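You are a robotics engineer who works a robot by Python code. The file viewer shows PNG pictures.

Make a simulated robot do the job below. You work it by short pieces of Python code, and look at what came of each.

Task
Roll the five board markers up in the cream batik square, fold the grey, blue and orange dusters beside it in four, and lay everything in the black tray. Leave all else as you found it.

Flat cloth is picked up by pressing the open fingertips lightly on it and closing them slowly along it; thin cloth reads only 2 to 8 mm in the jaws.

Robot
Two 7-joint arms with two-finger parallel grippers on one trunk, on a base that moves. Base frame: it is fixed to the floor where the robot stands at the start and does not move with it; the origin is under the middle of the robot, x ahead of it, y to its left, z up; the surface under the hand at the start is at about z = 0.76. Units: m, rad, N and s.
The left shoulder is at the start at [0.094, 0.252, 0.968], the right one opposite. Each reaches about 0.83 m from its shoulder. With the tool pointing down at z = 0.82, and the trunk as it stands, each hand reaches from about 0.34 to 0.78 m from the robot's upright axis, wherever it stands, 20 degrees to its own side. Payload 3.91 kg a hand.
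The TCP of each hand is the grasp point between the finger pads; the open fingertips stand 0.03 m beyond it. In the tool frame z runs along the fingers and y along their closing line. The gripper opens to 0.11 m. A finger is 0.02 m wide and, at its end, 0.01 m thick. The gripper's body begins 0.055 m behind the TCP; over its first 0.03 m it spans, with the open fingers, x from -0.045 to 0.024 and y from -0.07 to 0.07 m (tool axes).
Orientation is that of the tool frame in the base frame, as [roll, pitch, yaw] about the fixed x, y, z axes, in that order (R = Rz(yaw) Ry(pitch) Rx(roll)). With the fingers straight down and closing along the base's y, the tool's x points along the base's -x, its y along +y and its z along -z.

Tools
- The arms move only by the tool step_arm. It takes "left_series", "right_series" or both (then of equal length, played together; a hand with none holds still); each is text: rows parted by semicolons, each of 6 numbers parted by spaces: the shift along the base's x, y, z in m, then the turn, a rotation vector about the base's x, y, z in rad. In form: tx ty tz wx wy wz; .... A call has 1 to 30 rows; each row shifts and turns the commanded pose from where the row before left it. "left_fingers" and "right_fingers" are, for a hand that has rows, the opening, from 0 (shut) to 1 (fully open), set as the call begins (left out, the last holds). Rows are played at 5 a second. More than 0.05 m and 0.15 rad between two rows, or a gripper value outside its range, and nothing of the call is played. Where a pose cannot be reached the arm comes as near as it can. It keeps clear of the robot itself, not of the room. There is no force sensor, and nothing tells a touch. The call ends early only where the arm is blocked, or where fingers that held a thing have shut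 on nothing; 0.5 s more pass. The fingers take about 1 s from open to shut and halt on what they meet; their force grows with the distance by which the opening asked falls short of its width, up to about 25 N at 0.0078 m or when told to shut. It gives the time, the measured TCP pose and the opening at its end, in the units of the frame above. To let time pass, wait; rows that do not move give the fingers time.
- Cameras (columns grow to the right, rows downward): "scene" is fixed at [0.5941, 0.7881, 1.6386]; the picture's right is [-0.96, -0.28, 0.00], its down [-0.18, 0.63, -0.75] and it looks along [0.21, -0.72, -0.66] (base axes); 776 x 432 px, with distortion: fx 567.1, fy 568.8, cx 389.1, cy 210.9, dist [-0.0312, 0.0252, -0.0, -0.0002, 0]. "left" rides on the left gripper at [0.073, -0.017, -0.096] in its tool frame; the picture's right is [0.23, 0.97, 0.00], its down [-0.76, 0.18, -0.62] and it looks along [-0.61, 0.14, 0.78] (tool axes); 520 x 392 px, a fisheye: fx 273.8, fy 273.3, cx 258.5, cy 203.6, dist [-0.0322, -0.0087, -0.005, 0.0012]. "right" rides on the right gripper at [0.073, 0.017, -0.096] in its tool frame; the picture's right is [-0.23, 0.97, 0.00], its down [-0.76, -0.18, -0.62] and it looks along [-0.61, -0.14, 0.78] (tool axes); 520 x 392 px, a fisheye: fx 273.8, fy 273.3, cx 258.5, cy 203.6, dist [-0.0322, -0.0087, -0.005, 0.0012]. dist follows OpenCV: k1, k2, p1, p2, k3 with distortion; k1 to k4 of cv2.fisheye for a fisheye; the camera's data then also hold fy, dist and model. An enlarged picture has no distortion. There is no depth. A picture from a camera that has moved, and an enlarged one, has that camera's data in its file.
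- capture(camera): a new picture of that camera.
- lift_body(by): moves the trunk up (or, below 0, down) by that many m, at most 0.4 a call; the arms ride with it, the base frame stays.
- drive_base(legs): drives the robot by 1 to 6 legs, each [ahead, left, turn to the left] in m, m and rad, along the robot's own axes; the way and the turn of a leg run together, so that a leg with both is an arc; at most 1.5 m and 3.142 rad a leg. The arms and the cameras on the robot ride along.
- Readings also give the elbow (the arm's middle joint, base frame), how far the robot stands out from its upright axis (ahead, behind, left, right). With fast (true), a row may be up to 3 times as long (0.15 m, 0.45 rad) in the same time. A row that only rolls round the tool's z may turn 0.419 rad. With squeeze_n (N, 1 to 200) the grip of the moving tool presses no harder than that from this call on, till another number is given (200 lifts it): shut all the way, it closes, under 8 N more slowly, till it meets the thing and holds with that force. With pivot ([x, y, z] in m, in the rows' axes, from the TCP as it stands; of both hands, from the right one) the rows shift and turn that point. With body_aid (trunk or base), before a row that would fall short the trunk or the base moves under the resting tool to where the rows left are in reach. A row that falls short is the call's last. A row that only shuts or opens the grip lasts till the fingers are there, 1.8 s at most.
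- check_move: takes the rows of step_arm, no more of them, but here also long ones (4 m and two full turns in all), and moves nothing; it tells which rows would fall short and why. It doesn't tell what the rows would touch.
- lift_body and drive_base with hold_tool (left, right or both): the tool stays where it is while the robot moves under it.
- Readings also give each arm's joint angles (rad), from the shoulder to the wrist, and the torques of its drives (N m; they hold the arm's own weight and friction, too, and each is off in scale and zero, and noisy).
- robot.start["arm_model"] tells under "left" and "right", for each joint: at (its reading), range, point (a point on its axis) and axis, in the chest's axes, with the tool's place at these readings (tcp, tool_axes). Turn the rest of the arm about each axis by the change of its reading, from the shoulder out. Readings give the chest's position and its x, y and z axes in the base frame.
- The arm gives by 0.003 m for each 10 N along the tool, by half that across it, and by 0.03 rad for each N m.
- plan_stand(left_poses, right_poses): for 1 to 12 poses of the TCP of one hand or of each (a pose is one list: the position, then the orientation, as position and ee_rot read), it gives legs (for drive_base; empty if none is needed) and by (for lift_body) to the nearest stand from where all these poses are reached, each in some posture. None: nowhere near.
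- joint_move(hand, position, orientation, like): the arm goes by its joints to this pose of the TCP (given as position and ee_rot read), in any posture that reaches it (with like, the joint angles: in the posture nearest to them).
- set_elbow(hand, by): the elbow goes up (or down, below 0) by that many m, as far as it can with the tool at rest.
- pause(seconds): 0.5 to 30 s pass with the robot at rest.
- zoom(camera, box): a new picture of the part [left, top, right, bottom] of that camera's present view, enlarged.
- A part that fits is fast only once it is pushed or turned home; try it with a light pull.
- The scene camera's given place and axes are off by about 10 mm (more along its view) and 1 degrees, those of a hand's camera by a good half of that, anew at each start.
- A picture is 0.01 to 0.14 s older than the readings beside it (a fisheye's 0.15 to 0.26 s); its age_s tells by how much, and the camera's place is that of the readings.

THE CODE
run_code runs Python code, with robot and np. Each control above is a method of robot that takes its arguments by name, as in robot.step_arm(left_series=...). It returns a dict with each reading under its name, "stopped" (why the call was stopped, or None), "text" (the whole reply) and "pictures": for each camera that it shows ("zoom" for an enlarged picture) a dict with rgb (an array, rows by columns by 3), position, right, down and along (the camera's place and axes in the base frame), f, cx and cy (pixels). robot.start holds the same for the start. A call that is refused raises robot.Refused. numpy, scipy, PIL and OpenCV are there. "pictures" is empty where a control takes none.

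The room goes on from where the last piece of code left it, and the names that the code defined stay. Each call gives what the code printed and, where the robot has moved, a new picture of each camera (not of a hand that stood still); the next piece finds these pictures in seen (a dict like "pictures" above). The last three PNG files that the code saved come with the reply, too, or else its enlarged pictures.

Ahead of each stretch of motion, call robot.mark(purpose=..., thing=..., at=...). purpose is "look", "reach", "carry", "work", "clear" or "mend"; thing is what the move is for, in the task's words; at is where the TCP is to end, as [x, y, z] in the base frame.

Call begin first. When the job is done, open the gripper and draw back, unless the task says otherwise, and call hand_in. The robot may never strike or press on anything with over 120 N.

Request:
begin()

```text
The code runs in /workdir/runs/start0.
time_s: 0.0
left_position: [0.411, 0.1386, 0.9365]
left_ee_rot: [3.135, 0.0, -3.135]
left_width: 0.11
left_joint angles: [2.244, 0.581, -1.061, 2.098, 1.868, -2.012, 1.595]
left_joint torques: [8.8, 0.42, 6.62, -3.37, 0.0, 0.16, -0.14]
left_elbow: [0.387, 0.413, 0.9889]
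right_position: [0.4581, -0.1967, 0.9076]
right_ee_rot: [-3.134, 0.007, -3.138]
right_width: 0.11
right_joint angles: [2.145, 0.733, -1.052, 2.033, 1.724, -2.016, 1.312]
right_joint torques: [13.95, -0.78, 9.46, -2.09, 0.23, 0.04, -0.31]
right_elbow: [0.3599, -0.4549, 0.962]
trunk travel left (down, up): [-0.227, 0.287]
robot x, y, heading: [-0.002, 0.0017, -0.003]
stands out: [0.5, 0.32, 0.48, 0.53]
chest position: [0.0786, 0.0001, 0.9806]
chest axes: [[0.7939, 0.0, -0.608], [0.0, 1.0, 0.0], [0.608, 0.0, 0.7939]]
at 0 s; pictures: scene, right, left
```

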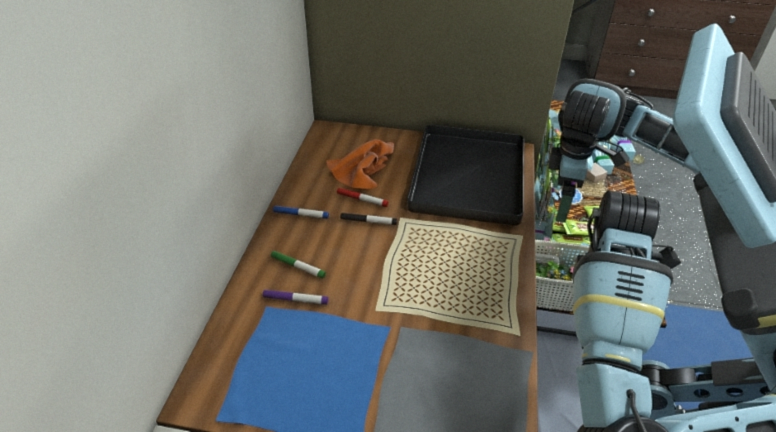

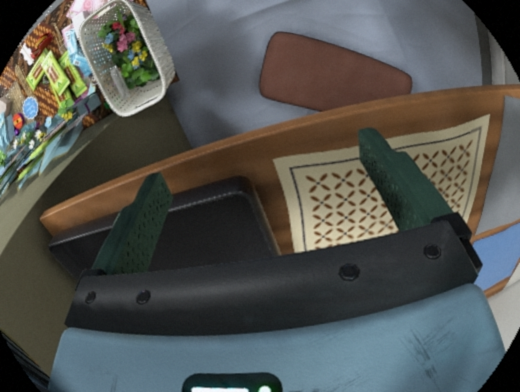

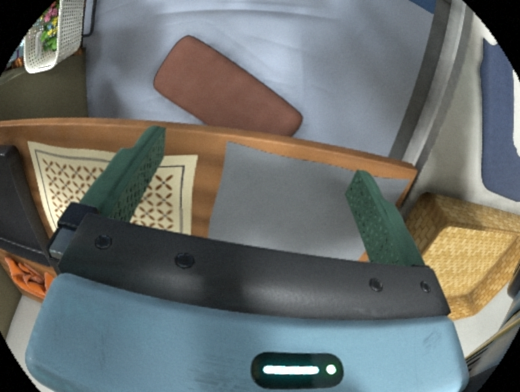

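```python
import numpy as np, cv2
from PIL import Image
print(robot.start.keys())
for k,v in robot.start.items():
    if k not in('pictures',): print(k, v if k!='text' else '')
for c,p in robot.start['pictures'].items():
    print(c,{k:v for k,v in p.items() if k!='rgb'})
z1=robot.zoom(camera='scene',box=[140,260,560,432])
z2=robot.zoom(camera='scene',box=[250,110,560,320])
for z in (z1,z2):
    print({k:(v if k!='rgb' else v.shape) for k,v in z['pictures']['zoom'].items()})
```

```text
dict_keys(['stopped', 'text', 'time_s', 'left_position', 'left_ee_rot', 'left_width', 'left_joint angles', 'left_joint torques', 'left_elbow', 'right_position', 'right_ee_rot', 'right_width', 'right_joint angles', 'right_joint torques', 'right_elbow', 'trunk travel left (down, up)', 'robot x, y, heading', 'stands out', 'chest position', 'chest axes', 'pictures', 'arm_model'])
stopped None
text 
time_s 0.0
left_position [0.411, 0.1386, 0.9365]
left_ee_rot [3.135, 0.0, -3.135]
left_width 0.11
left_joint angles [2.244, 0.581, -1.061, 2.098, 1.868, -2.012, 1.595]
left_joint torques [8.8, 0.42, 6.62, -3.37, 0.0, 0.16, -0.14]
left_elbow [0.387, 0.413, 0.9889]
right_position [0.4581, -0.1967, 0.9076]
right_ee_rot [-3.134, 0.007, -3.138]
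right_width 0.11
right_joint angles [2.145, 0.733, -1.052, 2.033, 1.724, -2.016, 1.312]
right_joint torques [13.95, -0.78, 9.46, -2.09, 0.23, 0.04, -0.31]
right_elbow [0.3599, -0.4549, 0.962]
trunk travel left (down, up) [-0.227, 0.287]
robot x, y, heading [-0.002, 0.0017, -0.003]
stands out [0.5, 0.32, 0.48, 0.53]
chest position [0.0786, 0.0001, 0.9806]
chest axes [[0.7939, 0.0, -0.608], [0.0, 1.0, 0.0], [0.608, 0.0, 0.7939]]
arm_model {'left': {'at': [2.24502, 0.5805, -1.06186, 2.09736, 1.86663, -2.01236, 1.59488], 'range': [[-1.15192, 2.96706], [-0.40143, 2.56563], [-2.56563, 2.56563], [0.03491, 2.51327], [-2.86234, 2.86234], [-2.00713, 2.00713], [-3.00197, 3.00197]], 'point': [[0.02, 0.182, 0.0], [0.02, 0.252, 0.0], [0.0852, 0.3068, 0.0521], [0.2395, 0.4126, 0.1941], [0.2312, 0.3267, 0.2499], [0.1752, 0.1372, 0.3178], [0.2087, 0.1376, 0.2742]], 'axis': [[0.0, -1.0, 0.0], [-0.6243, 0.0, 0.7812], [-0.6532, -0.5485, -0.522], [0.7539, -0.4074, -0.5154], [0.2678, 0.9069, -0.3252], [-0.7936, 0.0163, -0.6082], [-0.6083, -0.007, 0.7937]], 'slides': [False, False, False, False, False, False, False], 'tcp': [0.2908, 0.1386, 0.167], 'tool_axes': [[-0.7936, -0.0077, -0.6084], [-0.0104, 0.9999, 0.0009], [0.6083, 0.007, -0.7937]]}, 'right': {'at': [2.14431, 0.73321, -1.05331, 2.03261, 1.72369, -2.01551, 1.31214], 'range': [[-1.15192, 2.96706], [-0.40143, 2.56563], [-2.56563, 2.56563], [0.03491, 2.51327], [-2.86234, 2.86234], [-2.00713, 2.00713], [-3.00197, 3.00197]], 'point': [[0.02, -0.182, 0.0], [0.02, -0.252, 0.0], [0.0823, -0.3188, 0.0403], [0.2343, -0.4554, 0.1561], [0.2461, -0.3786, 0.2234], [0.2291, -0.1955, 0.3226], [0.2629, -0.1959, 0.2792]], 'axis': [[0.0, -1.0, 0.0], [0.5426, 0.0, -0.84], [0.6241, -0.6693, 0.4032], [-0.7497, -0.3676, 0.5504], [-0.081, 0.8763, 0.475], [0.7634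, -0.2519, 0.5948], [0.6134, -0.0063, -0.7898]], 'slides': [False, False, False, False, False, False, False], 'tcp': [0.3457, -0.1967, 0.1726], 'tool_axes': [[-0.7898, -0.0041, -0.6133], [0.0006, 1.0, -0.0074], [0.6134, -0.0063, -0.7898]]}}
scene {'position': array([0.5941, 0.7881, 1.6386]), 'right': array([-0.9614, -0.2753,  0.    ]), 'down': array([-0.1815,  0.6339, -0.7518]), 'along': array([ 0.207 , -0.7228, -0.6594]), 'f': 567.1, 'cx': 389.1, 'cy': 210.9, 'fy': 568.8, 'dist': array([-0.0312,  0.0252, -0.    , -0.0002,  0.    ]), 'model': 'radial', 'age_s': 0.016}
right {'position': array([ 0.3843, -0.1791,  1.0035]), 'right': array([ 0.2233,  0.9747, -0.0025]), 'down': array([ 0.7583, -0.1721,  0.6288]), 'along': array([ 0.6125, -0.1423, -0.7776]), 'f': 273.8, 'cx': 258.5, 'cy': 203.6, 'fy': 273.3, 'dist': array([-0.0322, -0.0087, -0.005 ,  0.0012]), 'model': 'fisheye', 'age_s': 0.209}
left {'position': array([0.3381, 0.1194, 1.0324]), 'right': array([-0.2348,  0.972 ,  0.0088]), 'down': array([0.7601, 0.178 , 0.6249]), 'along': array([ 0.6059,  0.1535, -0.7806]), 'f': 273.8, 'cx': 258.5, 'cy': 203.6, 'fy': 273.3, 'dist': array([-0.0322, -0.0087, -0.005 ,  0.0012]), 'model': 'fisheye', 'age_s': 0.185}
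{'position': array([0.5941, 0.7881, 1.6386]), 'right': array([-0.9614, -0.2753,  0.    ]), 'down': array([-0.1815,  0.6339, -0.7518]), 'along': array([ 0.207 , -0.7228, -0.6594]), 'f': 1040.5, 'cx': 460.4, 'cy': 23.1, 'age_s': 0.016, 'rgb': (436, 776, 3)}
{'position': array([0.5941, 0.7881, 1.6386]), 'right': array([-0.9614, -0.2753,  0.    ]), 'down': array([-0.1815,  0.6339, -0.7518]), 'along': array([ 0.207 , -0.7228, -0.6594]), 'f': 1176.7, 'cx': 354.6, 'cy': 209.5, 'age_s': 0.016, 'rgb': (436, 776, 3)}
at 0 s; pictures: 002_zoom.png, 003_zoom.png
```

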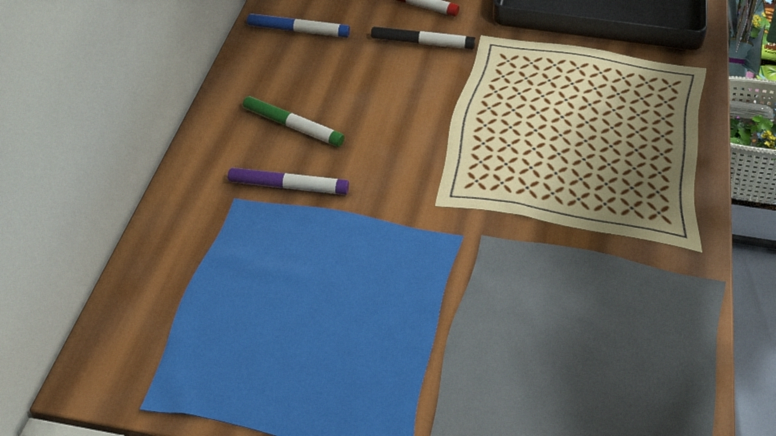

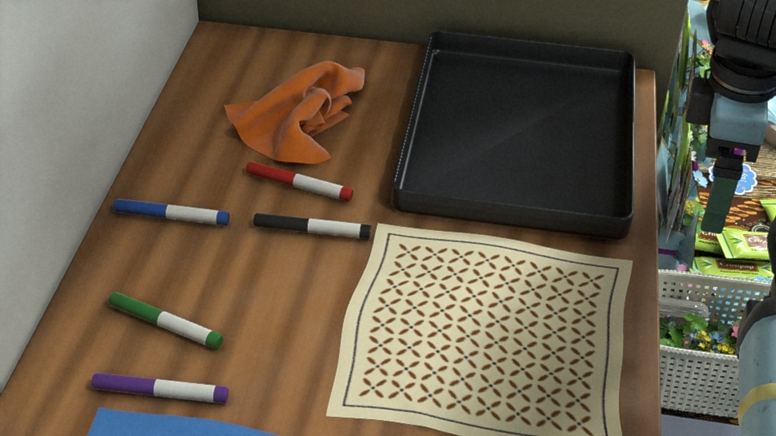

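```python
from scipy.spatial.transform import Rotation as Rot
def proj(p,P):
    P=np.atleast_2d(np.array(P,float)); d=P-p['position']
    X=d@p['right'];Y=d@p['down'];Z=d@p['along']
    fx=p['f'];fy=p.get('fy',fx); m=p.get('model')
    if m=='fisheye':
        r=np.hypot(X,Y); th=np.arctan2(r,Z);k=p['dist']
        td=th*(1+k[0]*th**2+k[1]*th**4+k[2]*th**6+k[3]*th**8)
        s=td/np.maximum(r,1e-9); x=X*s;y=Y*s
        x=np.where(th>1.5,99,x)
    else:
        x=X/Z;y=Y/Z
        if m=='radial':
            k1,k2,p1,p2,k3=p['dist'];r2=x*x+y*y;c=1+k1*r2+k2*r2*r2+k3*r2**3
            x,y=x*c+2*p1*x*y+p2*(r2+2*x*x),y*c+p1*(r2+2*y*y)+2*p2*x*y
        x=np.where(Z<=0,99,x)
    return np.stack([fx*x+p['cx'],fy*y+p['cy']],-1)
def ray(p,uv):
    uv=np.atleast_2d(np.array(uv,float));fx=p['f'];fy=p.get('fy',fx);m=p.get('model')
    K=np.array([[fx,0,p['cx']],[0,fy,p['cy']],[0,0,1.]])
    if m=='fisheye':
        xd=(uv[:,0]-p['cx'])/fx;yd=(uv[:,1]-p['cy'])/fy;td=np.hypot(xd,yd);th=td.copy();k=p['dist']
        for i in range(30): th=td/(1+k[0]*th**2+k[1]*th**4+k[2]*th**6+k[3]*th**8)
        s=np.sin(th)/np.maximum(td,1e-9);v=np.stack([xd*s,yd*s,np.cos(th)],-1)
    else:
        if m=='radial': n=cv2.undistortPoints(uv.reshape(-1,1,2),K,np.array(p['dist'])).reshape(-1,2)
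        else: n=np.stack([(uv[:,0]-p['cx'])/fx,(uv[:,1]-p['cy'])/fy],-1)
        v=np.c_[n,np.ones(len(n))]
    d=v@np.array([p['right'],p['down'],p['along']]);return d/np.linalg.norm(d,axis=1,keepdims=True)
def unp(p,uv,z=0.76):
    d=ray(p,uv);t=(z-p['position'][2])/d[:,2];return p['position']+d*t[:,None]
def topview(p,x0=0.35,x1=1.15,y0=-0.65,y1=0.55,z=0.76,s=1000,grid=0.05,name=None):
    # picture: up = +x, left = +y
    W=int((y1-y0)*s);H=int((x1-x0)*s)
    v,u=np.mgrid[0:H,0:W];P=np.stack([x1-v/s,y1-u/s,np.full(u.shape,z)],-1).reshape(-1,3)
    q=proj(p,P).reshape(H,W,2).astype(np.float32)
    im=cv2.remap(p['rgb'],q[...,0],q[...,1],cv2.INTER_CUBIC)
    if grid:
        ov=im.copy()
        for x in np.arange(np.ceil(x0/grid-1e-6)*grid,x1,grid):
            r=int(round((x1-x)*s));cv2.line(ov,(0,r),(W,r),(255,255,255),1)
        for y in np.arange(np.ceil(y0/grid-1e-6)*grid,y1,grid):
            c=int(round((y1-y)*s));cv2.line(ov,(c,0),(c,H),(255,255,255),1)
        im=cv2.addWeighted(im,0.75,ov,0.25,0)
        for x in np.arange(np.ceil(x0/grid-1e-6)*grid,x1,grid):
            r=int(round((x1-x)*s));cv2.putText(im,'%.2f'%x,(2,r-2),0,0.4,(255,255,0),1)
        for y in np.arange(np.ceil(y0/grid-1e-6)*grid,y1,grid):
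            c=int(round((y1-y)*s));cv2.putText(im,'%.2f'%y,(c+1,12),0,0.38,(255,255,0),1)
    if name: Image.fromarray(im).save(name)
    return im
S0=robot.start['pictures']
topview(S0['scene'],name='top.png')
topview(S0['left'],name='topl.png')
topview(S0['right'],name='topr.png')
```

```text
at 0 s; pictures: top.png, topl.png, topr.png
```

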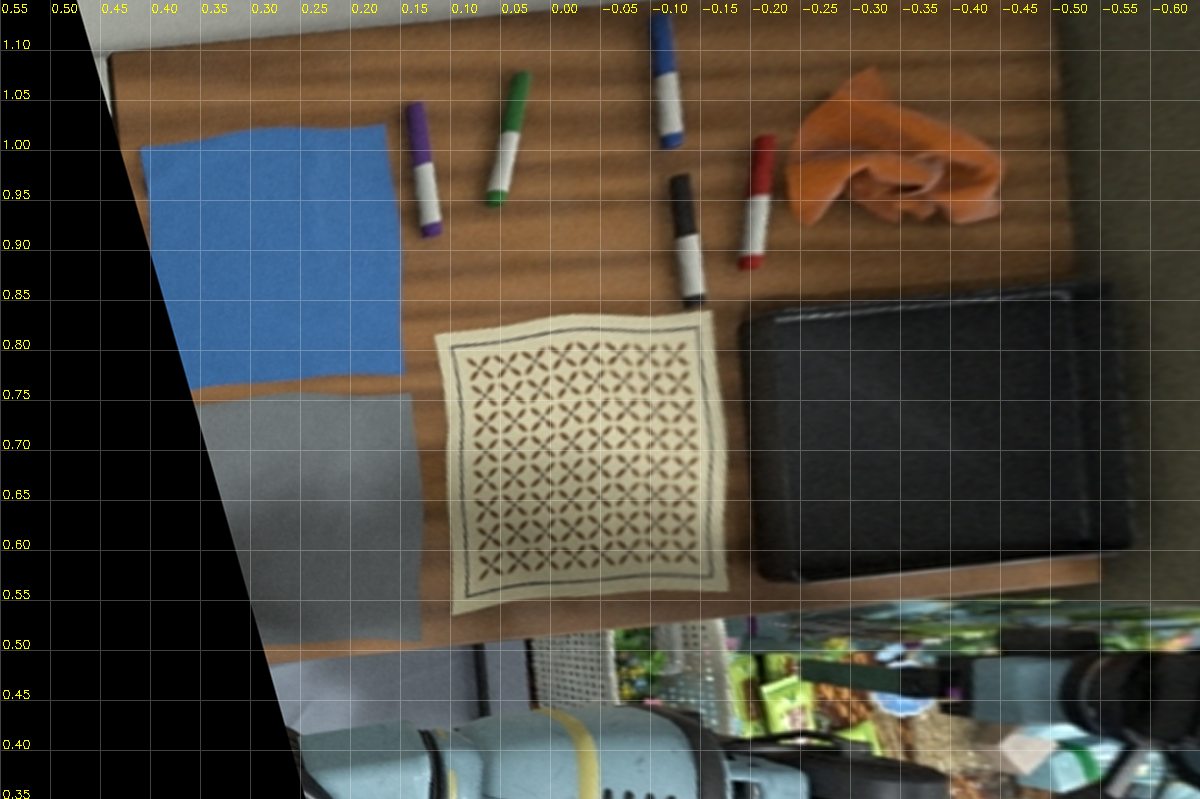

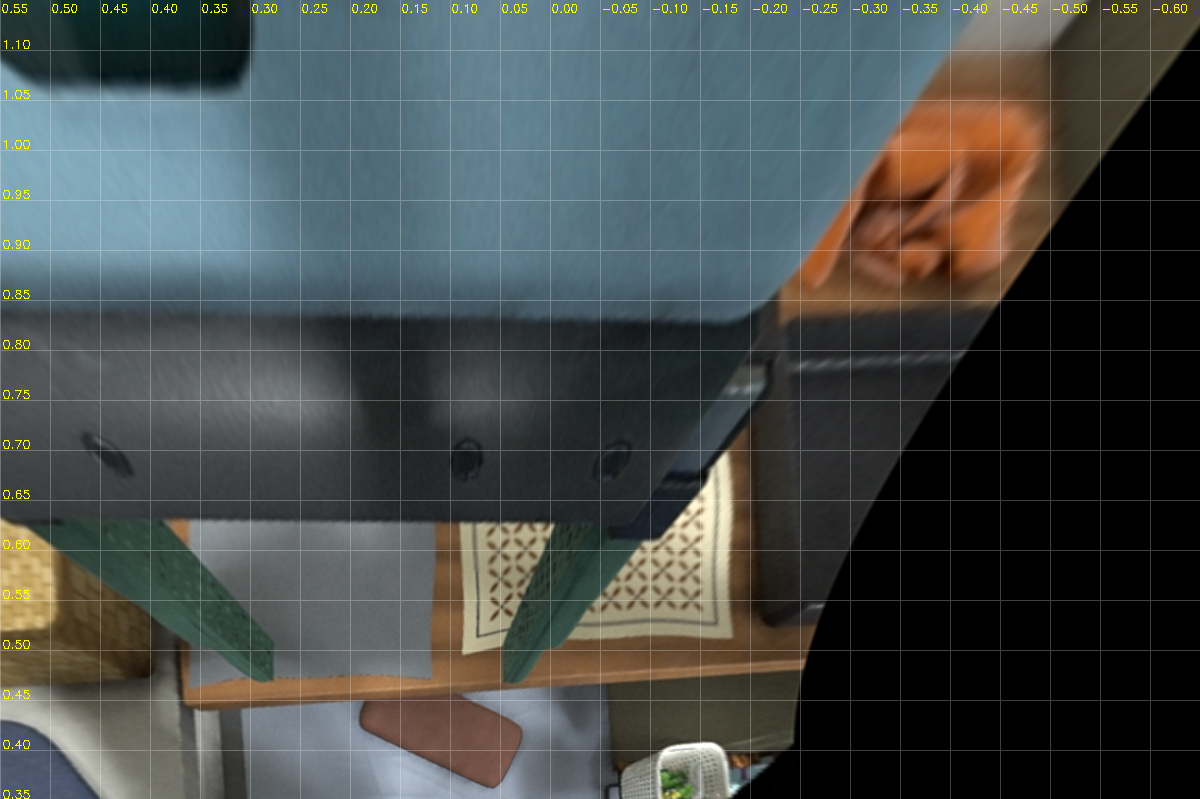

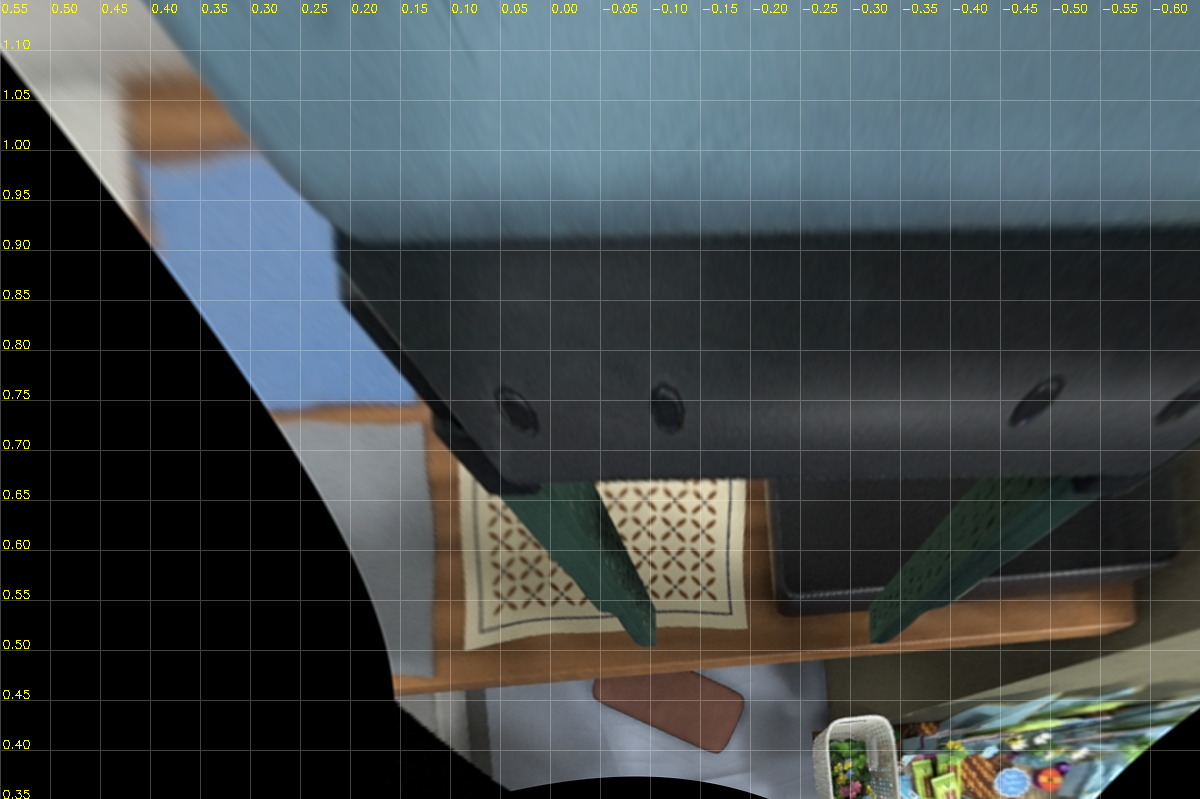

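```python
za=robot.zoom(camera='scene',box=[310,125,410,215])
zb=robot.zoom(camera='left',box=[60,0,440,200])
zc=robot.zoom(camera='scene',box=[500,150,776,432])
D=[np.pi,0,np.pi]
for name,l,r in [('far marker',None,[[1.03,-0.13,0.78]+D]),('blue far',[[0.97,0.38,0.785]+D],[[0.97,0.16,0.785]+D]),('green',[[0.97,0.03,0.785]+D],None)]:
    kw={}
    if l: kw['left_poses']=l
    if r: kw['right_poses']=r
    try:
        o=robot.plan_stand(**kw);print(name,o['text'])
    except Exception as e: print(name,e)
```

```text
far marker legs: None
by: None
blue far legs: None
by: None
green legs: [[0.15, 0.0, 0.0], [0.0, 0.0, -1.047]]
by: 0.0
at 0 s; pictures: scene, 004_zoom.png, 005_zoom.png, 006_zoom.png
```

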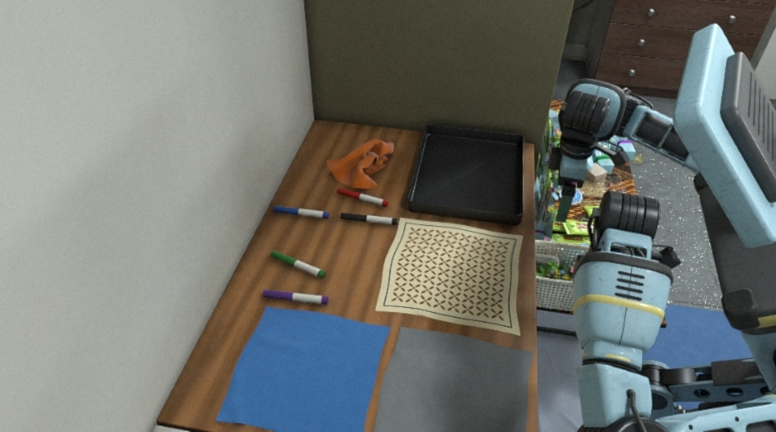

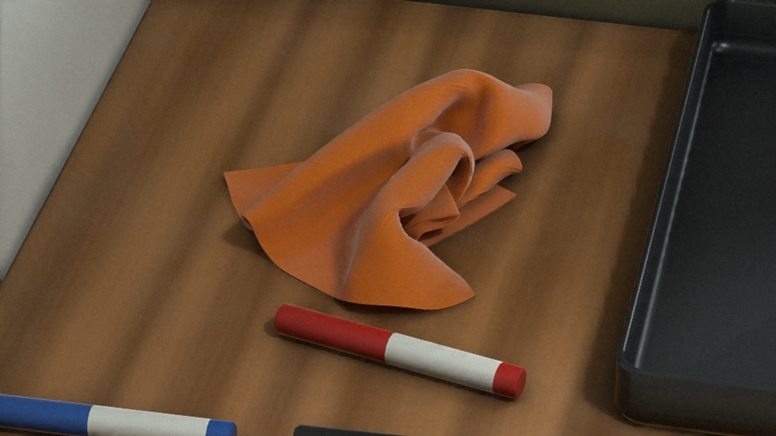

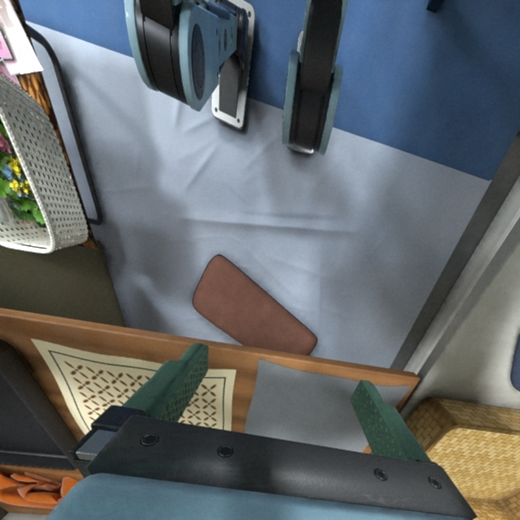

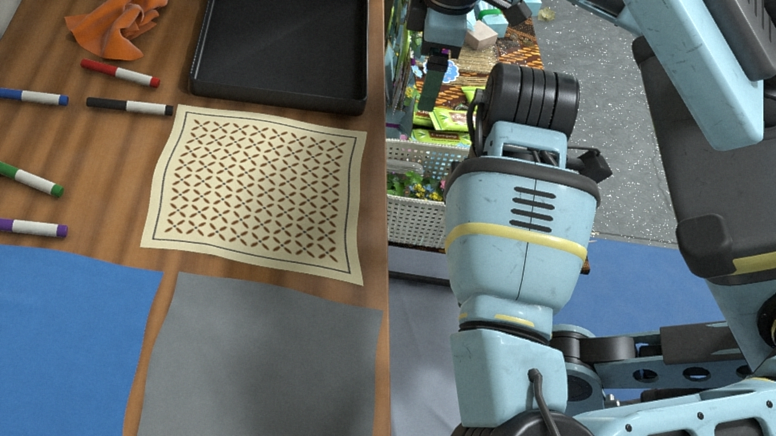

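```python
def Rdown(yaw=0,tilt=0,roll=0):
    # tool straight down, closing along y; tilt>0 leans the fingers forward (+x); then yaw about base z
    R0=np.array([[-1,0,0],[0,1,0],[0,0,-1.]])
    return Rot.from_euler('z',yaw).as_matrix()@Rot.from_euler('y',-tilt).as_matrix()@Rot.from_euler('x',roll).as_matrix()@R0
def rpy(R): return list(Rot.from_matrix(R).as_euler('xyz'))
for x in (0.8,0.85,0.9,0.95,1.0,1.03):
    for t in (0,25,45,60):
        o=robot.plan_stand(right_poses=[[x,-0.13,0.785]+rpy(Rdown(0,np.radians(t)))])
        print(x,t,o['legs'],o['by'])
print(robot.check_move(right_series='0.5 0.06 -0.1 0 0 0')['text'])
print(robot.check_move(right_series='0.35 0.06 -0.12 0 0 0')['text'])
```

```text
0.8 0 [[0.15, 0.0, 0.0], [0.0, 0.0, 0.262]] 0.0
0.8 25 [[0.15, 0.0, 0.0]] 0.0
0.8 45 [[0.075, 0.0, 0.0]] 0.0
0.8 60 [[0.075, 0.0, 0.0]] 0.0
0.85 0 [[0.225, 0.15, 0.0]] -0.1
0.85 25 [[0.15, 0.075, 0.0]] -0.1
0.85 45 [[0.15, 0.0, 0.0]] 0.0
0.85 60 [[0.075, 0.0, 0.0]] -0.1
0.9 0 [[0.225, 0.15, 0.0], [0.0, 0.0, 0.262]] 0.0
0.9 25 [[0.225, 0.15, 0.0]] 0.0
0.9 45 [[0.15, 0.0, 0.0]] -0.1
0.9 60 [[0.15, 0.0, 0.0]] 0.0
0.95 0 [[0.15, 0.0, 0.0], [0.0, 0.0, 1.047]] 0.0
0.95 25 [[0.15, 0.0, 0.0], [0.0, 0.0, 0.524]] 0.0
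0.95 45 [[0.225, 0.15, 0.0]] 0.0
0.95 60 [[0.15, 0.075, 0.0]] -0.1
1.0 0 [[0.15, 0.0, 0.0], [0.0, 0.0, 1.047]] 0.0
1.0 25 [[0.15, 0.0, 0.0], [0.0, 0.0, 1.047]] 0.0
1.0 45 [[0.15, 0.0, 0.0], [0.0, 0.0, 0.524]] 0.0
1.0 60 [[0.15, 0.0, 0.0], [0.0, 0.0, 0.262]] -0.1
1.03 0 None None
1.03 25 [[0.15, 0.0, 0.0], [0.0, 0.0, 1.047]] 0.0
1.03 45 [[0.225, 0.15, 0.0], [0.0, 0.0, 0.262]] 0.0
1.03 60 [[0.225, 0.15, 0.0]] -0.1
right hand would fall short: row 1 (row 1: the arm is stretched; short by 0.236 m and 0.0 rad; no clear posture reaches the last pose from here; it does with the base 0.3 m ahead and 0.0 to the left; with body_aid the robot looks for a place from which the rows are in reach)
right hand would fall short: row 1 (row 1: the arm is stretched; short by 0.084 m and 0.0 rad; no clear posture reaches the last pose from here; it does with the base 0.2 m ahead and 0.0 to the left; with body_aid the robot looks for a place from which the rows are in reach)
at 0 s; pictures: scene
```

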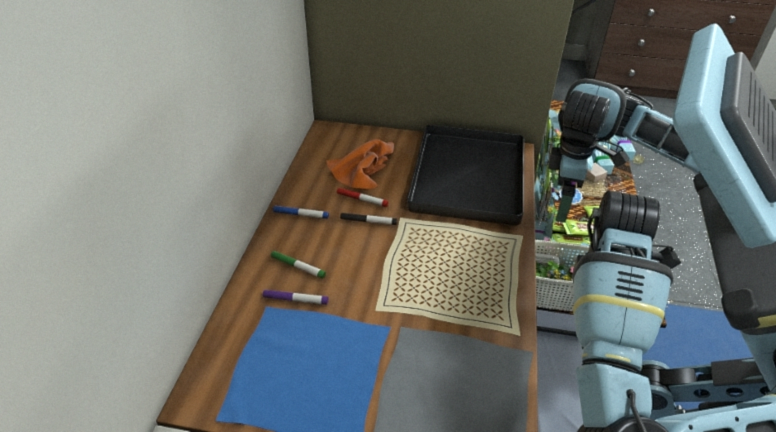

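```python
za=robot.zoom(camera='left',box=[0,0,520,130])
zb=robot.zoom(camera='right',box=[0,0,520,130])
zc=robot.zoom(camera='right',box=[100,0,400,100])
for z in (za,zb,zc): print({k:(v if k!='rgb' else v.shape) for k,v in z['pictures']['zoom'].items()})
```

```text
{'position': array([0.3381, 0.1194, 1.0324]), 'right': array([-0.2348,  0.972 ,  0.0088]), 'down': array([0.7601, 0.178 , 0.6249]), 'along': array([ 0.6059,  0.1535, -0.7806]), 'f': 121.2, 'cx': 259.8, 'cy': 259.8, 'age_s': 0.185, 'rgb': (520, 520, 3)}
{'position': array([ 0.3843, -0.1791,  1.0035]), 'right': array([ 0.2233,  0.9747, -0.0025]), 'down': array([ 0.7583, -0.1721,  0.6288]), 'along': array([ 0.6125, -0.1423, -0.7776]), 'f': 121.2, 'cx': 259.8, 'cy': 259.8, 'age_s': 0.209, 'rgb': (520, 520, 3)}
{'position': array([ 0.3843, -0.1791,  1.0035]), 'right': array([ 0.2233,  0.9747, -0.0025]), 'down': array([ 0.7583, -0.1721,  0.6288]), 'along': array([ 0.6125, -0.1423, -0.7776]), 'f': 303.9, 'cx': 281.3, 'cy': 501.7, 'age_s': 0.209, 'rgb': (520, 520, 3)}
at 0 s; pictures: 038_zoom.png, 039_zoom.png, 040_zoom.png
```

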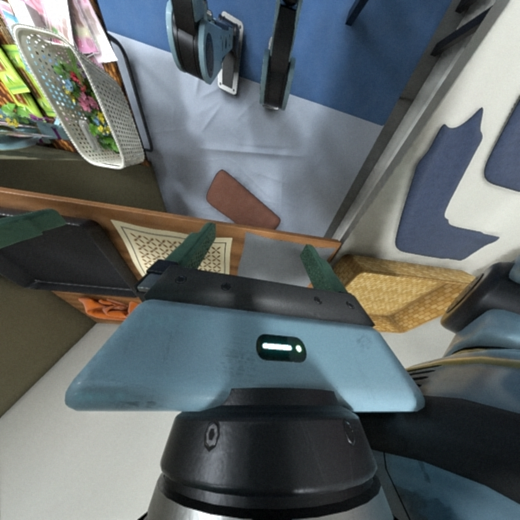

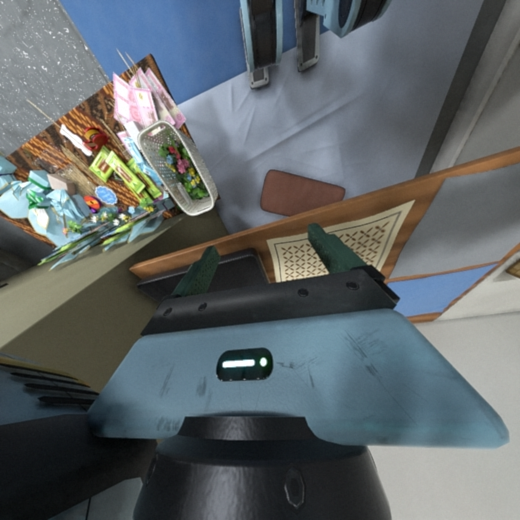

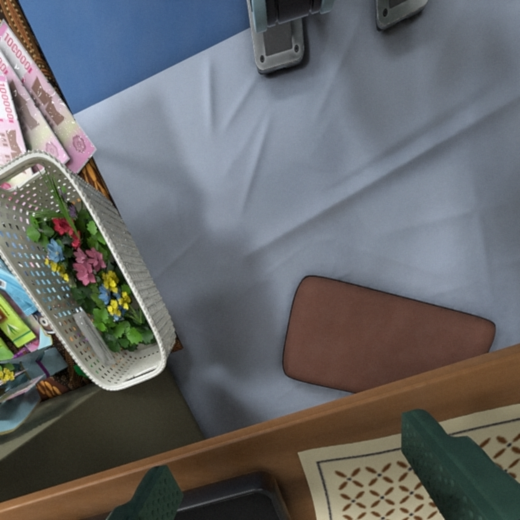

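```python
def tri(obs):
    A=np.zeros((3,3));b=np.zeros(3);L=[]
    for p,uv in obs:
        d=ray(p,uv)[0];M=np.eye(3)-np.outer(d,d);A+=M;b+=M@p['position'];L.append((M,p['position']))
    X=np.linalg.solve(A,b);return X.round(4),[round(float(np.linalg.norm(M@(X-o))),4) for M,o in L]
pl=za['pictures']['zoom'];pr=zb['pictures']['zoom']
print('right foot tip',tri([(pl,(227,92)),(pr,(259,86))]))
print('left foot tip z0',unp(pr,(308,69),0.02))
print('right knee',tri([(pl,(200,76)),(pr,(262,62))]))
print('left knee',tri([(pl,(275,105)),(pr,(350,30))]))
print('basket far-left corner',tri([(pl,(143,160)),(pr,(215,205))]))
print('basket near corner',tri([(pl,(20,27)),(pr,(140,130))]))
print('side table near corner',tri([(pl,(88,0)),(pr,(152,55))]))
print('brown',tri([(pl,(221,170)),(pr,(268,171))]))
print('brown2',tri([(pl,(281,219)),(pr,(345,189))]))
print('olive wall foot',unp(pl,(166,212),0),unp(pr,(222,234),0))
print('rail',unp(pl,(325,236),0),unp(pl,(385,122),0),unp(pr,(418,172),0))
print('batik near-left',tri([(S0['left'],(197,155)),(S0['right'],(490,116))]))
print('batik near-right',tri([(S0['left'],(28,142)),(S0['right'],(274,159))]))
```

```text
right foot tip (array([ 0.0834, -0.1168, -0.0604]), [0.0008, 0.0008])
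left foot tip z0 [[0.11043331 0.10800394 0.02      ]]
right knee (array([ 0.1607, -0.1206,  0.3391]), [0.0049, 0.0049])
left knee (array([0.155, 0.141, 0.31 ]), [0.0025, 0.0025])
basket far-left corner (array([ 0.507 , -0.5189,  0.1452]), [0.0283, 0.0283])
basket near corner (array([ 0.2064, -0.5762,  0.3764]), [0.004, 0.004])
side table near corner (array([ 0.0845, -0.4351,  0.3176]), [0.023, 0.023])
brown (array([ 0.4445, -0.1363, -0.0694]), [0.0022, 0.0022])
brown2 (array([ 0.6777,  0.4062, -0.0416]), [0.0041, 0.0041])
olive wall foot [[ 0.82525169 -0.54861113  0.        ]] [[ 0.804617   -0.63051219  0.        ]]
rail [[0.71762269 0.85636475 0.        ]] [[-0.01080933  0.78481791  0.        ]] [[0.67214098 0.8392125  0.        ]]
batik near-left (array([0.5007, 0.0876, 0.7583]), [0.003, 0.003])
batik near-right (array([ 0.5267, -0.1962,  0.7463]), [0.003, 0.003])
at 0 s; pictures: none, as the robot has not moved
```

```python
def Z(cam,box,name=None):
    p=robot.zoom(camera=cam,box=[int(b) for b in box])['pictures']['zoom']
    return p
ZL1=Z('left',[10,100,250,280]);ZL2=Z('left',[190,110,430,290]);ZR1=Z('right',[260,70,520,290])
for p in (ZL1,ZL2,ZR1): print(p['f'],p['cx'],p['cy'],p['rgb'].shape)
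def tool_R(r,h): return Rot.from_euler('xyz',r[h+'_ee_rot']).as_matrix()
# hand body extents
R=tool_R(robot.start,'left');T=np.array(robot.start['left_position'])
for uv in [(66,400),(424,402),(143,300),(372,325),(150,275),(360,298),(185,412),(360,415)]:
    d=R.T@ray(pl,uv)[0];o=R.T@(pl['position']-T)
    print(uv,[(o+d*(xx-o[0])/d[0]).round(3) for xx in (0.024,0.03)])
```

```text
342.2 530.5 293.3 (520, 520, 3)
494.8 132.4 268.8 (520, 520, 3)
192.1 107.9 411.7 (520, 520, 3)
(66, 400) [array([ 0.024, -0.05 , -0.094]), array([ 0.03 , -0.046, -0.095])]
(424, 402) [array([ 0.024,  0.051, -0.094]), array([ 0.03 ,  0.042, -0.094])]
(143, 300) [array([ 0.024, -0.051, -0.07 ]), array([ 0.03 , -0.047, -0.073])]
(372, 325) [array([ 0.024,  0.051, -0.069]), array([ 0.03 ,  0.043, -0.072])]
(150, 275) [array([ 0.024, -0.057, -0.058]), array([ 0.03 , -0.052, -0.063])]
(360, 298) [array([ 0.024,  0.057, -0.053]), array([ 0.03 ,  0.048, -0.058])]
(185, 412) [array([ 0.024, -0.025, -0.096]), array([ 0.03 , -0.024, -0.096])]
(360, 415) [array([ 0.024,  0.023, -0.097]), array([ 0.03 ,  0.018, -0.097])]
at 0 s; pictures: 041_zoom.png, 042_zoom.png, 043_zoom.png
```

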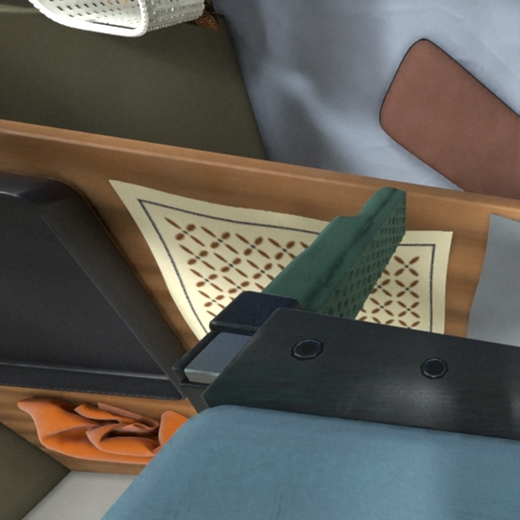

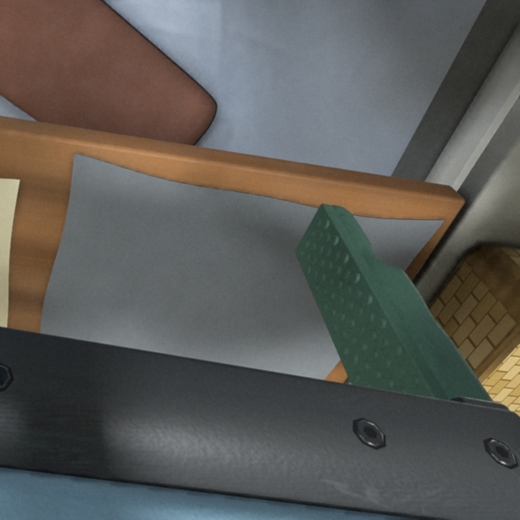

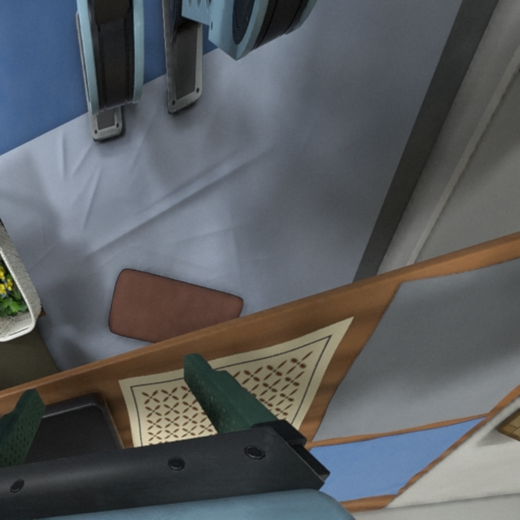

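```python
ZSf=Z('scene',[540,180,600,230])
ZLf=Z('left',[110,110,400,230])
ZRf=Z('right',[110,110,400,230])
def mark_pts(p,P,name,sc=1):
    im=p['rgb'].copy()
    if sc!=1: im=cv2.resize(im,None,fx=sc,fy=sc,interpolation=cv2.INTER_CUBIC)
    for q in proj(p,P):
        if np.all(np.abs(q)<5000): cv2.circle(im,(int(round((q[0]+.5)*sc-.5)),int(round((q[1]+.5)*sc-.5))),2,(255,0,0),-1)
    Image.fromarray(im).save(name)
def tips(r,h):
    R=tool_R(r,h);T=np.array(r[h+'_position']);w=r[h+'_width']/2
    return np.array([T+R@np.array([x,s*y,0.03]) for s in(1,-1) for y in (w,w+0.01) for x in(0.01,-0.01)])
mark_pts(ZSf,tips(robot.start,'right'),'a.png')
mark_pts(ZLf,tips(robot.start,'left'),'b.png',2)
mark_pts(ZRf,tips(robot.start,'right'),'c.png',2)
print(proj(ZSf,tips(robot.start,'right')).round(0),proj(ZLf,tips(robot.start,'left')).round(0),proj(ZRf,tips(robot.start,'right')).round(0))
```

```text
[[519. 310.]
 [430. 294.]
 [518. 338.]
 [428. 322.]
 [529.  23.]
 [446.   9.]
 [530.  -1.]
 [447. -15.]] [[427. 272.]
 [403. 315.]
 [453. 277.]
 [427. 320.]
 [108. 204.]
 [108. 258.]
 [ 75. 197.]
 [ 78. 252.]] [[427. 204.]
 [427. 258.]
 [460. 197.]
 [457. 252.]
 [109. 272.]
 [133. 315.]
 [ 83. 277.]
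 [109. 320.]]
at 0 s; pictures: a.png, b.png, c.png
```

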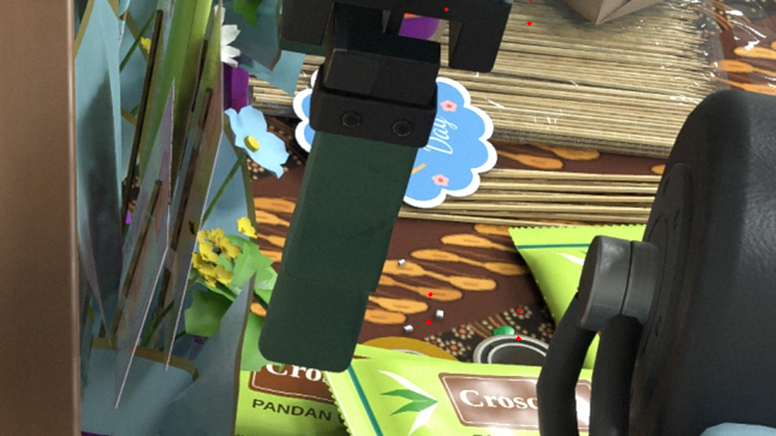

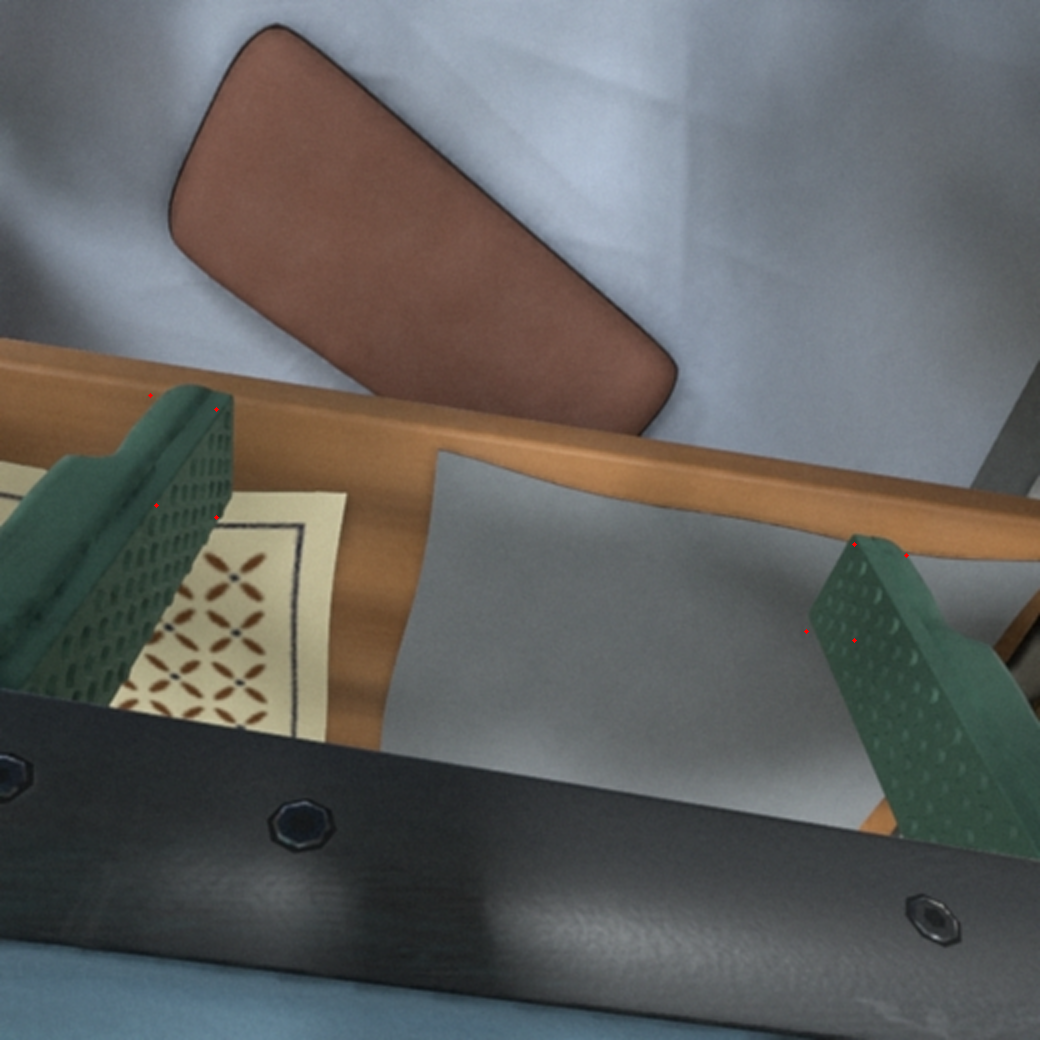

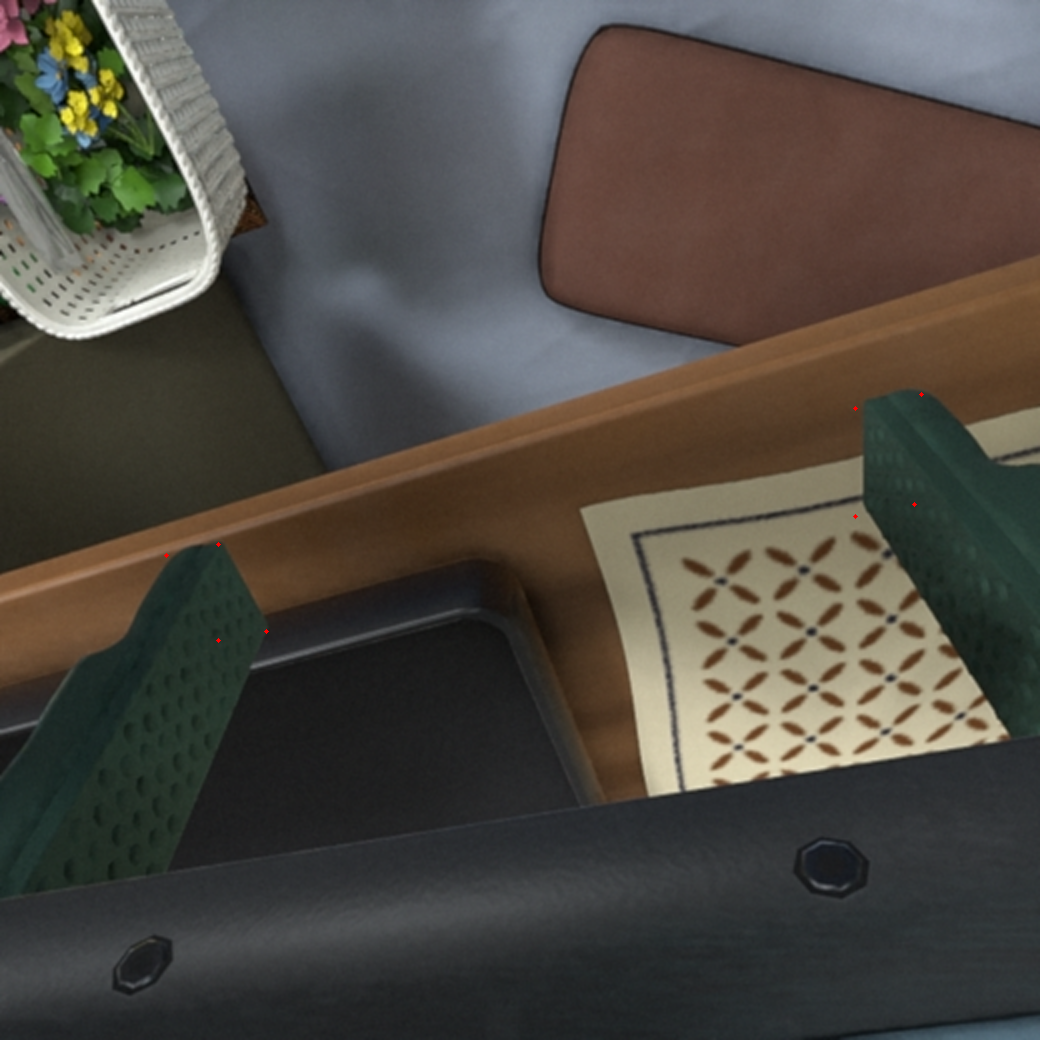

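```python
from scipy.optimize import least_squares
CAL={'scene':np.zeros(6),'left':np.zeros(6),'right':np.zeros(6)}
def corr(p,cam,d=None):
    d=CAL[cam] if d is None else d
    A=np.array([p['right'],p['down'],p['along']]).T
    U,_,Vt=np.linalg.svd(A);A=U@Vt
    q=dict(p);q['position']=p['position']+A@d[:3]
    B=A@Rot.from_rotvec(d[3:]).as_matrix()
    q['right'],q['down'],q['along']=B[:,0],B[:,1],B[:,2];return q
OBS=[]  # (cam,pic,uv,pointname or xyz,sigma_m)
pz1=z1['pictures']['zoom'];pz2=z2['pictures']['zoom']
def ob(cam,p,uv,pt,s=0.002): OBS.append((cam,p,uv,pt,s))
for uv,n in [((702,251),'bNL'),((706,68),'bNR'),((725,282),'gNR'),((481,236),'gFR'),((462,235),'uNR'),((140,409),'uFL'),((686,236),'biNL'),((693,75),'biNR')]: ob('scene',pz1,uv,n,0.0015)
for uv,n in [((109,180),'bNR'),((453,232),'bNL'),((490,214),'gNR'),((139,199),'biNR'),((436,244),'biNL')]: ob('left',ZL1,uv,n,0.0025)
for uv,n in [((76,153),'gNR'),((444,220),'gNL')]: ob('left',ZL2,uv,n,0.0025)
for uv,n in [((119,380),'bNR'),((353,317),'bNL'),((401,283),'gNR'),((313,441),'gFR'),((310,447),'uNR'),((398,495),'uFL'),((329,334),'biNL'),((132,388),'biNR')]: ob('right',ZR1,uv,n,0.004)
def tp(r,h,v): return np.array(r[h+'_position'])+tool_R(r,h)@np.array(v)
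st=robot.start
ob('left',ZLf,(116.5,223.5),tp(st,'left',[0,-0.055,0.03]),0.001);ob('left',ZLf,(416,287.5),tp(st,'left',[0,0.055,0.03]),0.001)
ob('right',ZRf,(432,225.5),tp(st,'right',[0,0.055,0.03]),0.001);ob('right',ZRf,(122,290.5),tp(st,'right',[0,-0.055,0.03]),0.001)
ob('scene',ZSf,(305,368),tp(st,'right',[0,0.063,0.03]),0.003)
ZT=0.76;ZPRI=[0.76,0.01]
def BA(verbose=True):
    global ZT,PTS
    names=sorted({o[3] for o in OBS if isinstance(o[3],str)})
    x0=np.r_[CAL['scene'],CAL['left'],CAL['right'],ZT]
    for n in names:
        o=[o for o in OBS if isinstance(o[3],str) and o[3]==n][0];x0=np.r_[x0,unp(corr(o[1],o[0]),o[2],ZT)[0][:2]]
    loc=[]
    for cam,p,uv,pt,s in OBS:
        A=np.array([p['right'],p['down'],p['along']]);loc.append(A@ray(p,uv)[0])
    def res(x,show=False):
        C={'scene':x[:6],'left':x[6:12],'right':x[12:18]};r=[]
        for (cam,p,uv,pt,s),l in zip(OBS,loc):
            q=corr(p,cam,C[cam]);d=l@np.array([q['right'],q['down'],q['along']]);d/=np.linalg.norm(d)
            if isinstance(pt,str): i=names.index(pt);X=np.r_[x[19+2*i:21+2*i],x[18]+0.002]
            else: X=pt
            e=X-q['position'];e=e-d*(e@d);r+=list(e/s)
            if show: print(cam,pt if isinstance(pt,str) else 'tip',(e*1000).round(1))
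        r+=list(C['scene']/np.array([.01,.01,.02,.0175,.0175,.0175]))
        for h in('left','right'): r+=list(C[h]/np.array([.004,.004,.006,.01,.01,.01]))
        r.append((x[18]-ZPRI[0])/ZPRI[1]);return np.array(r)
    o=least_squares(res,x0,x_scale=0.01);x=o.x
    CAL['scene'],CAL['left'],CAL['right']=x[:6],x[6:12],x[12:18];ZT=x[18]
    PTS={n:x[19+2*i:21+2*i].round(4) for i,n in enumerate(names)}
    if verbose: res(x,True)
    sd=np.sqrt(np.diag(np.linalg.inv(o.jac.T@o.jac)))
    print({k:v.round(4) for k,v in CAL.items()},'ZT',round(ZT,4),'+-',sd[18].round(4));print(PTS)
BA()
topview(corr(S0['scene'],'scene'),z=ZT,name='top.png')
```

```text
scene bNL [ 0.2  0.2 -0.2]
scene bNR [ 0.1  0.4 -0.4]
scene gNR [ 0.3 -0.4  0.3]
scene gFR [-0.1 -0.   0. ]
scene uNR [-0.1 -0.1  0.1]
scene uFL [ 0.1  0.1 -0. ]
scene biNL [-0.3  0.2 -0.2]
scene biNR [-0.   0.1 -0.1]
left bNR [-0.  -0.6  0.7]
left bNL [-0.4 -0.7 -0.2]
left gNR [-0.8  1.  -0.4]
left biNR [ 1.1 -0.2  1. ]
left biNL [ 0.4 -1.3  0.5]
left gNR [ 0.  -0.1  0. ]
left gNL [0. 0. 0.]
right bNR [-0.4 -1.  -0.2]
right bNL [-0.4  0.3  0.2]
right gNR [0.  0.4 0.5]
right gFR [0.5 0.2 0.9]
right uNR [0.7 1.  2.3]
right uFL [-0.7 -0.8 -3.6]
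right biNL [0.9 1.6 2.1]
right biNR [-2.6 -0.5 -1.6]
left tip [ 0.   0.3 -0.1]
left tip [-0.  0.  0.]
right tip [ 0.3 -0.2  0.1]
right tip [-0.   0.1 -0.1]
scene tip [-1.2 -2.2  2.8]
{'scene': array([ 0.0052, -0.0043, -0.0145,  0.0018,  0.0215, -0.0021]), 'left': array([-0.0001,  0.0028, -0.0036, -0.0032, -0.0093, -0.01  ]), 'right': array([-0.0003,  0.0022,  0.0015,  0.0052, -0.0035,  0.0001])} ZT 0.7572 +- 0.003
{'bNL': array([0.5026, 0.0847]), 'bNR': array([ 0.5232, -0.1976]), 'biNL': array([0.5203, 0.0698]), 'biNR': array([ 0.5375, -0.1809]), 'gFR': array([0.7298, 0.1287]), 'gNL': array([0.4655, 0.3624]), 'gNR': array([0.4764, 0.1163]), 'uFL': array([0.981 , 0.4015]), 'uNR': array([0.7494, 0.1327])}
at 0 s; pictures: top.png
```

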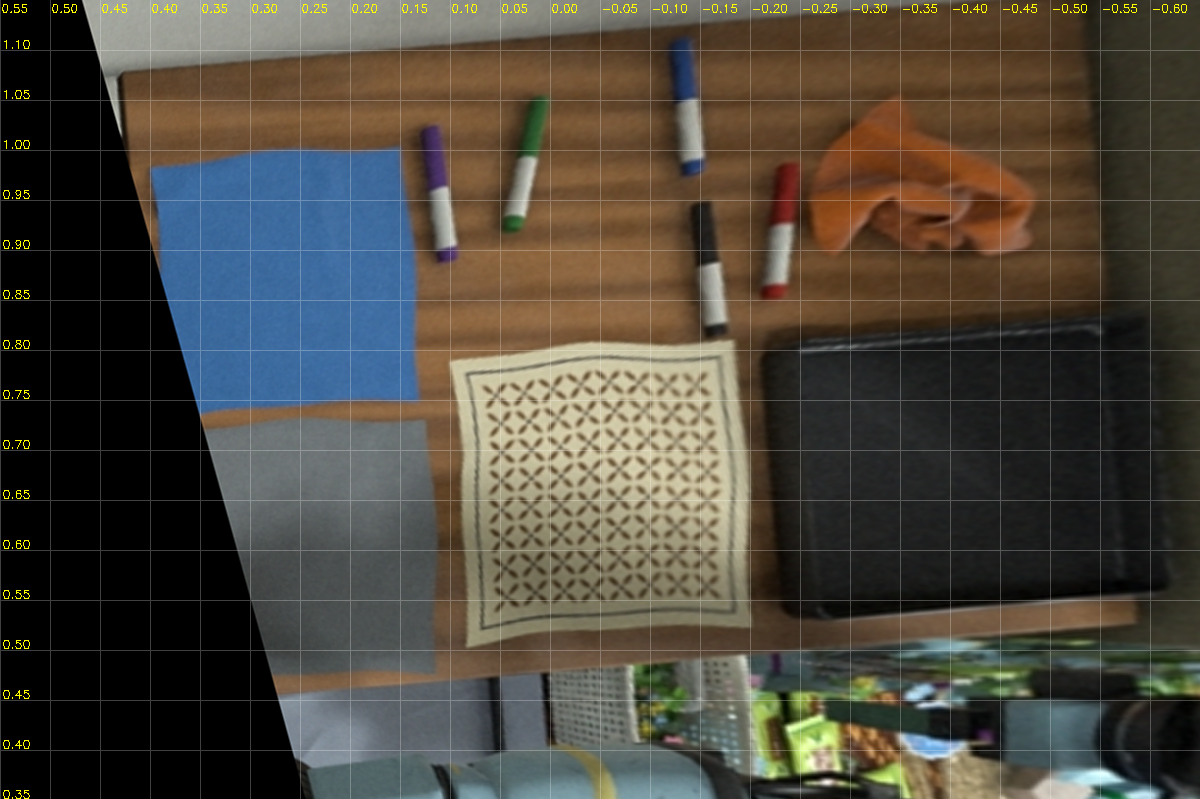

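```python
def ZC(cam,box): return corr(Z(cam,box),cam)
m1=ZC('scene',[255,235,345,315]);m2=ZC('scene',[265,180,405,235]);m3=ZC('scene',[400,115,540,230])
import colorsys
def seg_marker(p,seed_xy,z):
    pass
topview(m1,0.86,1.08,-0.02,0.16,z=ZT+0.009,s=3000,grid=0.02,name='a.png')
topview(m2,0.79,1.13,-0.27,-0.08,z=ZT+0.009,s=2500,grid=0.02,name='b.png')
Image.fromarray(m3['rgb']).save('c.png')
```

```text
at 0 s; pictures: a.png, b.png, c.png
```

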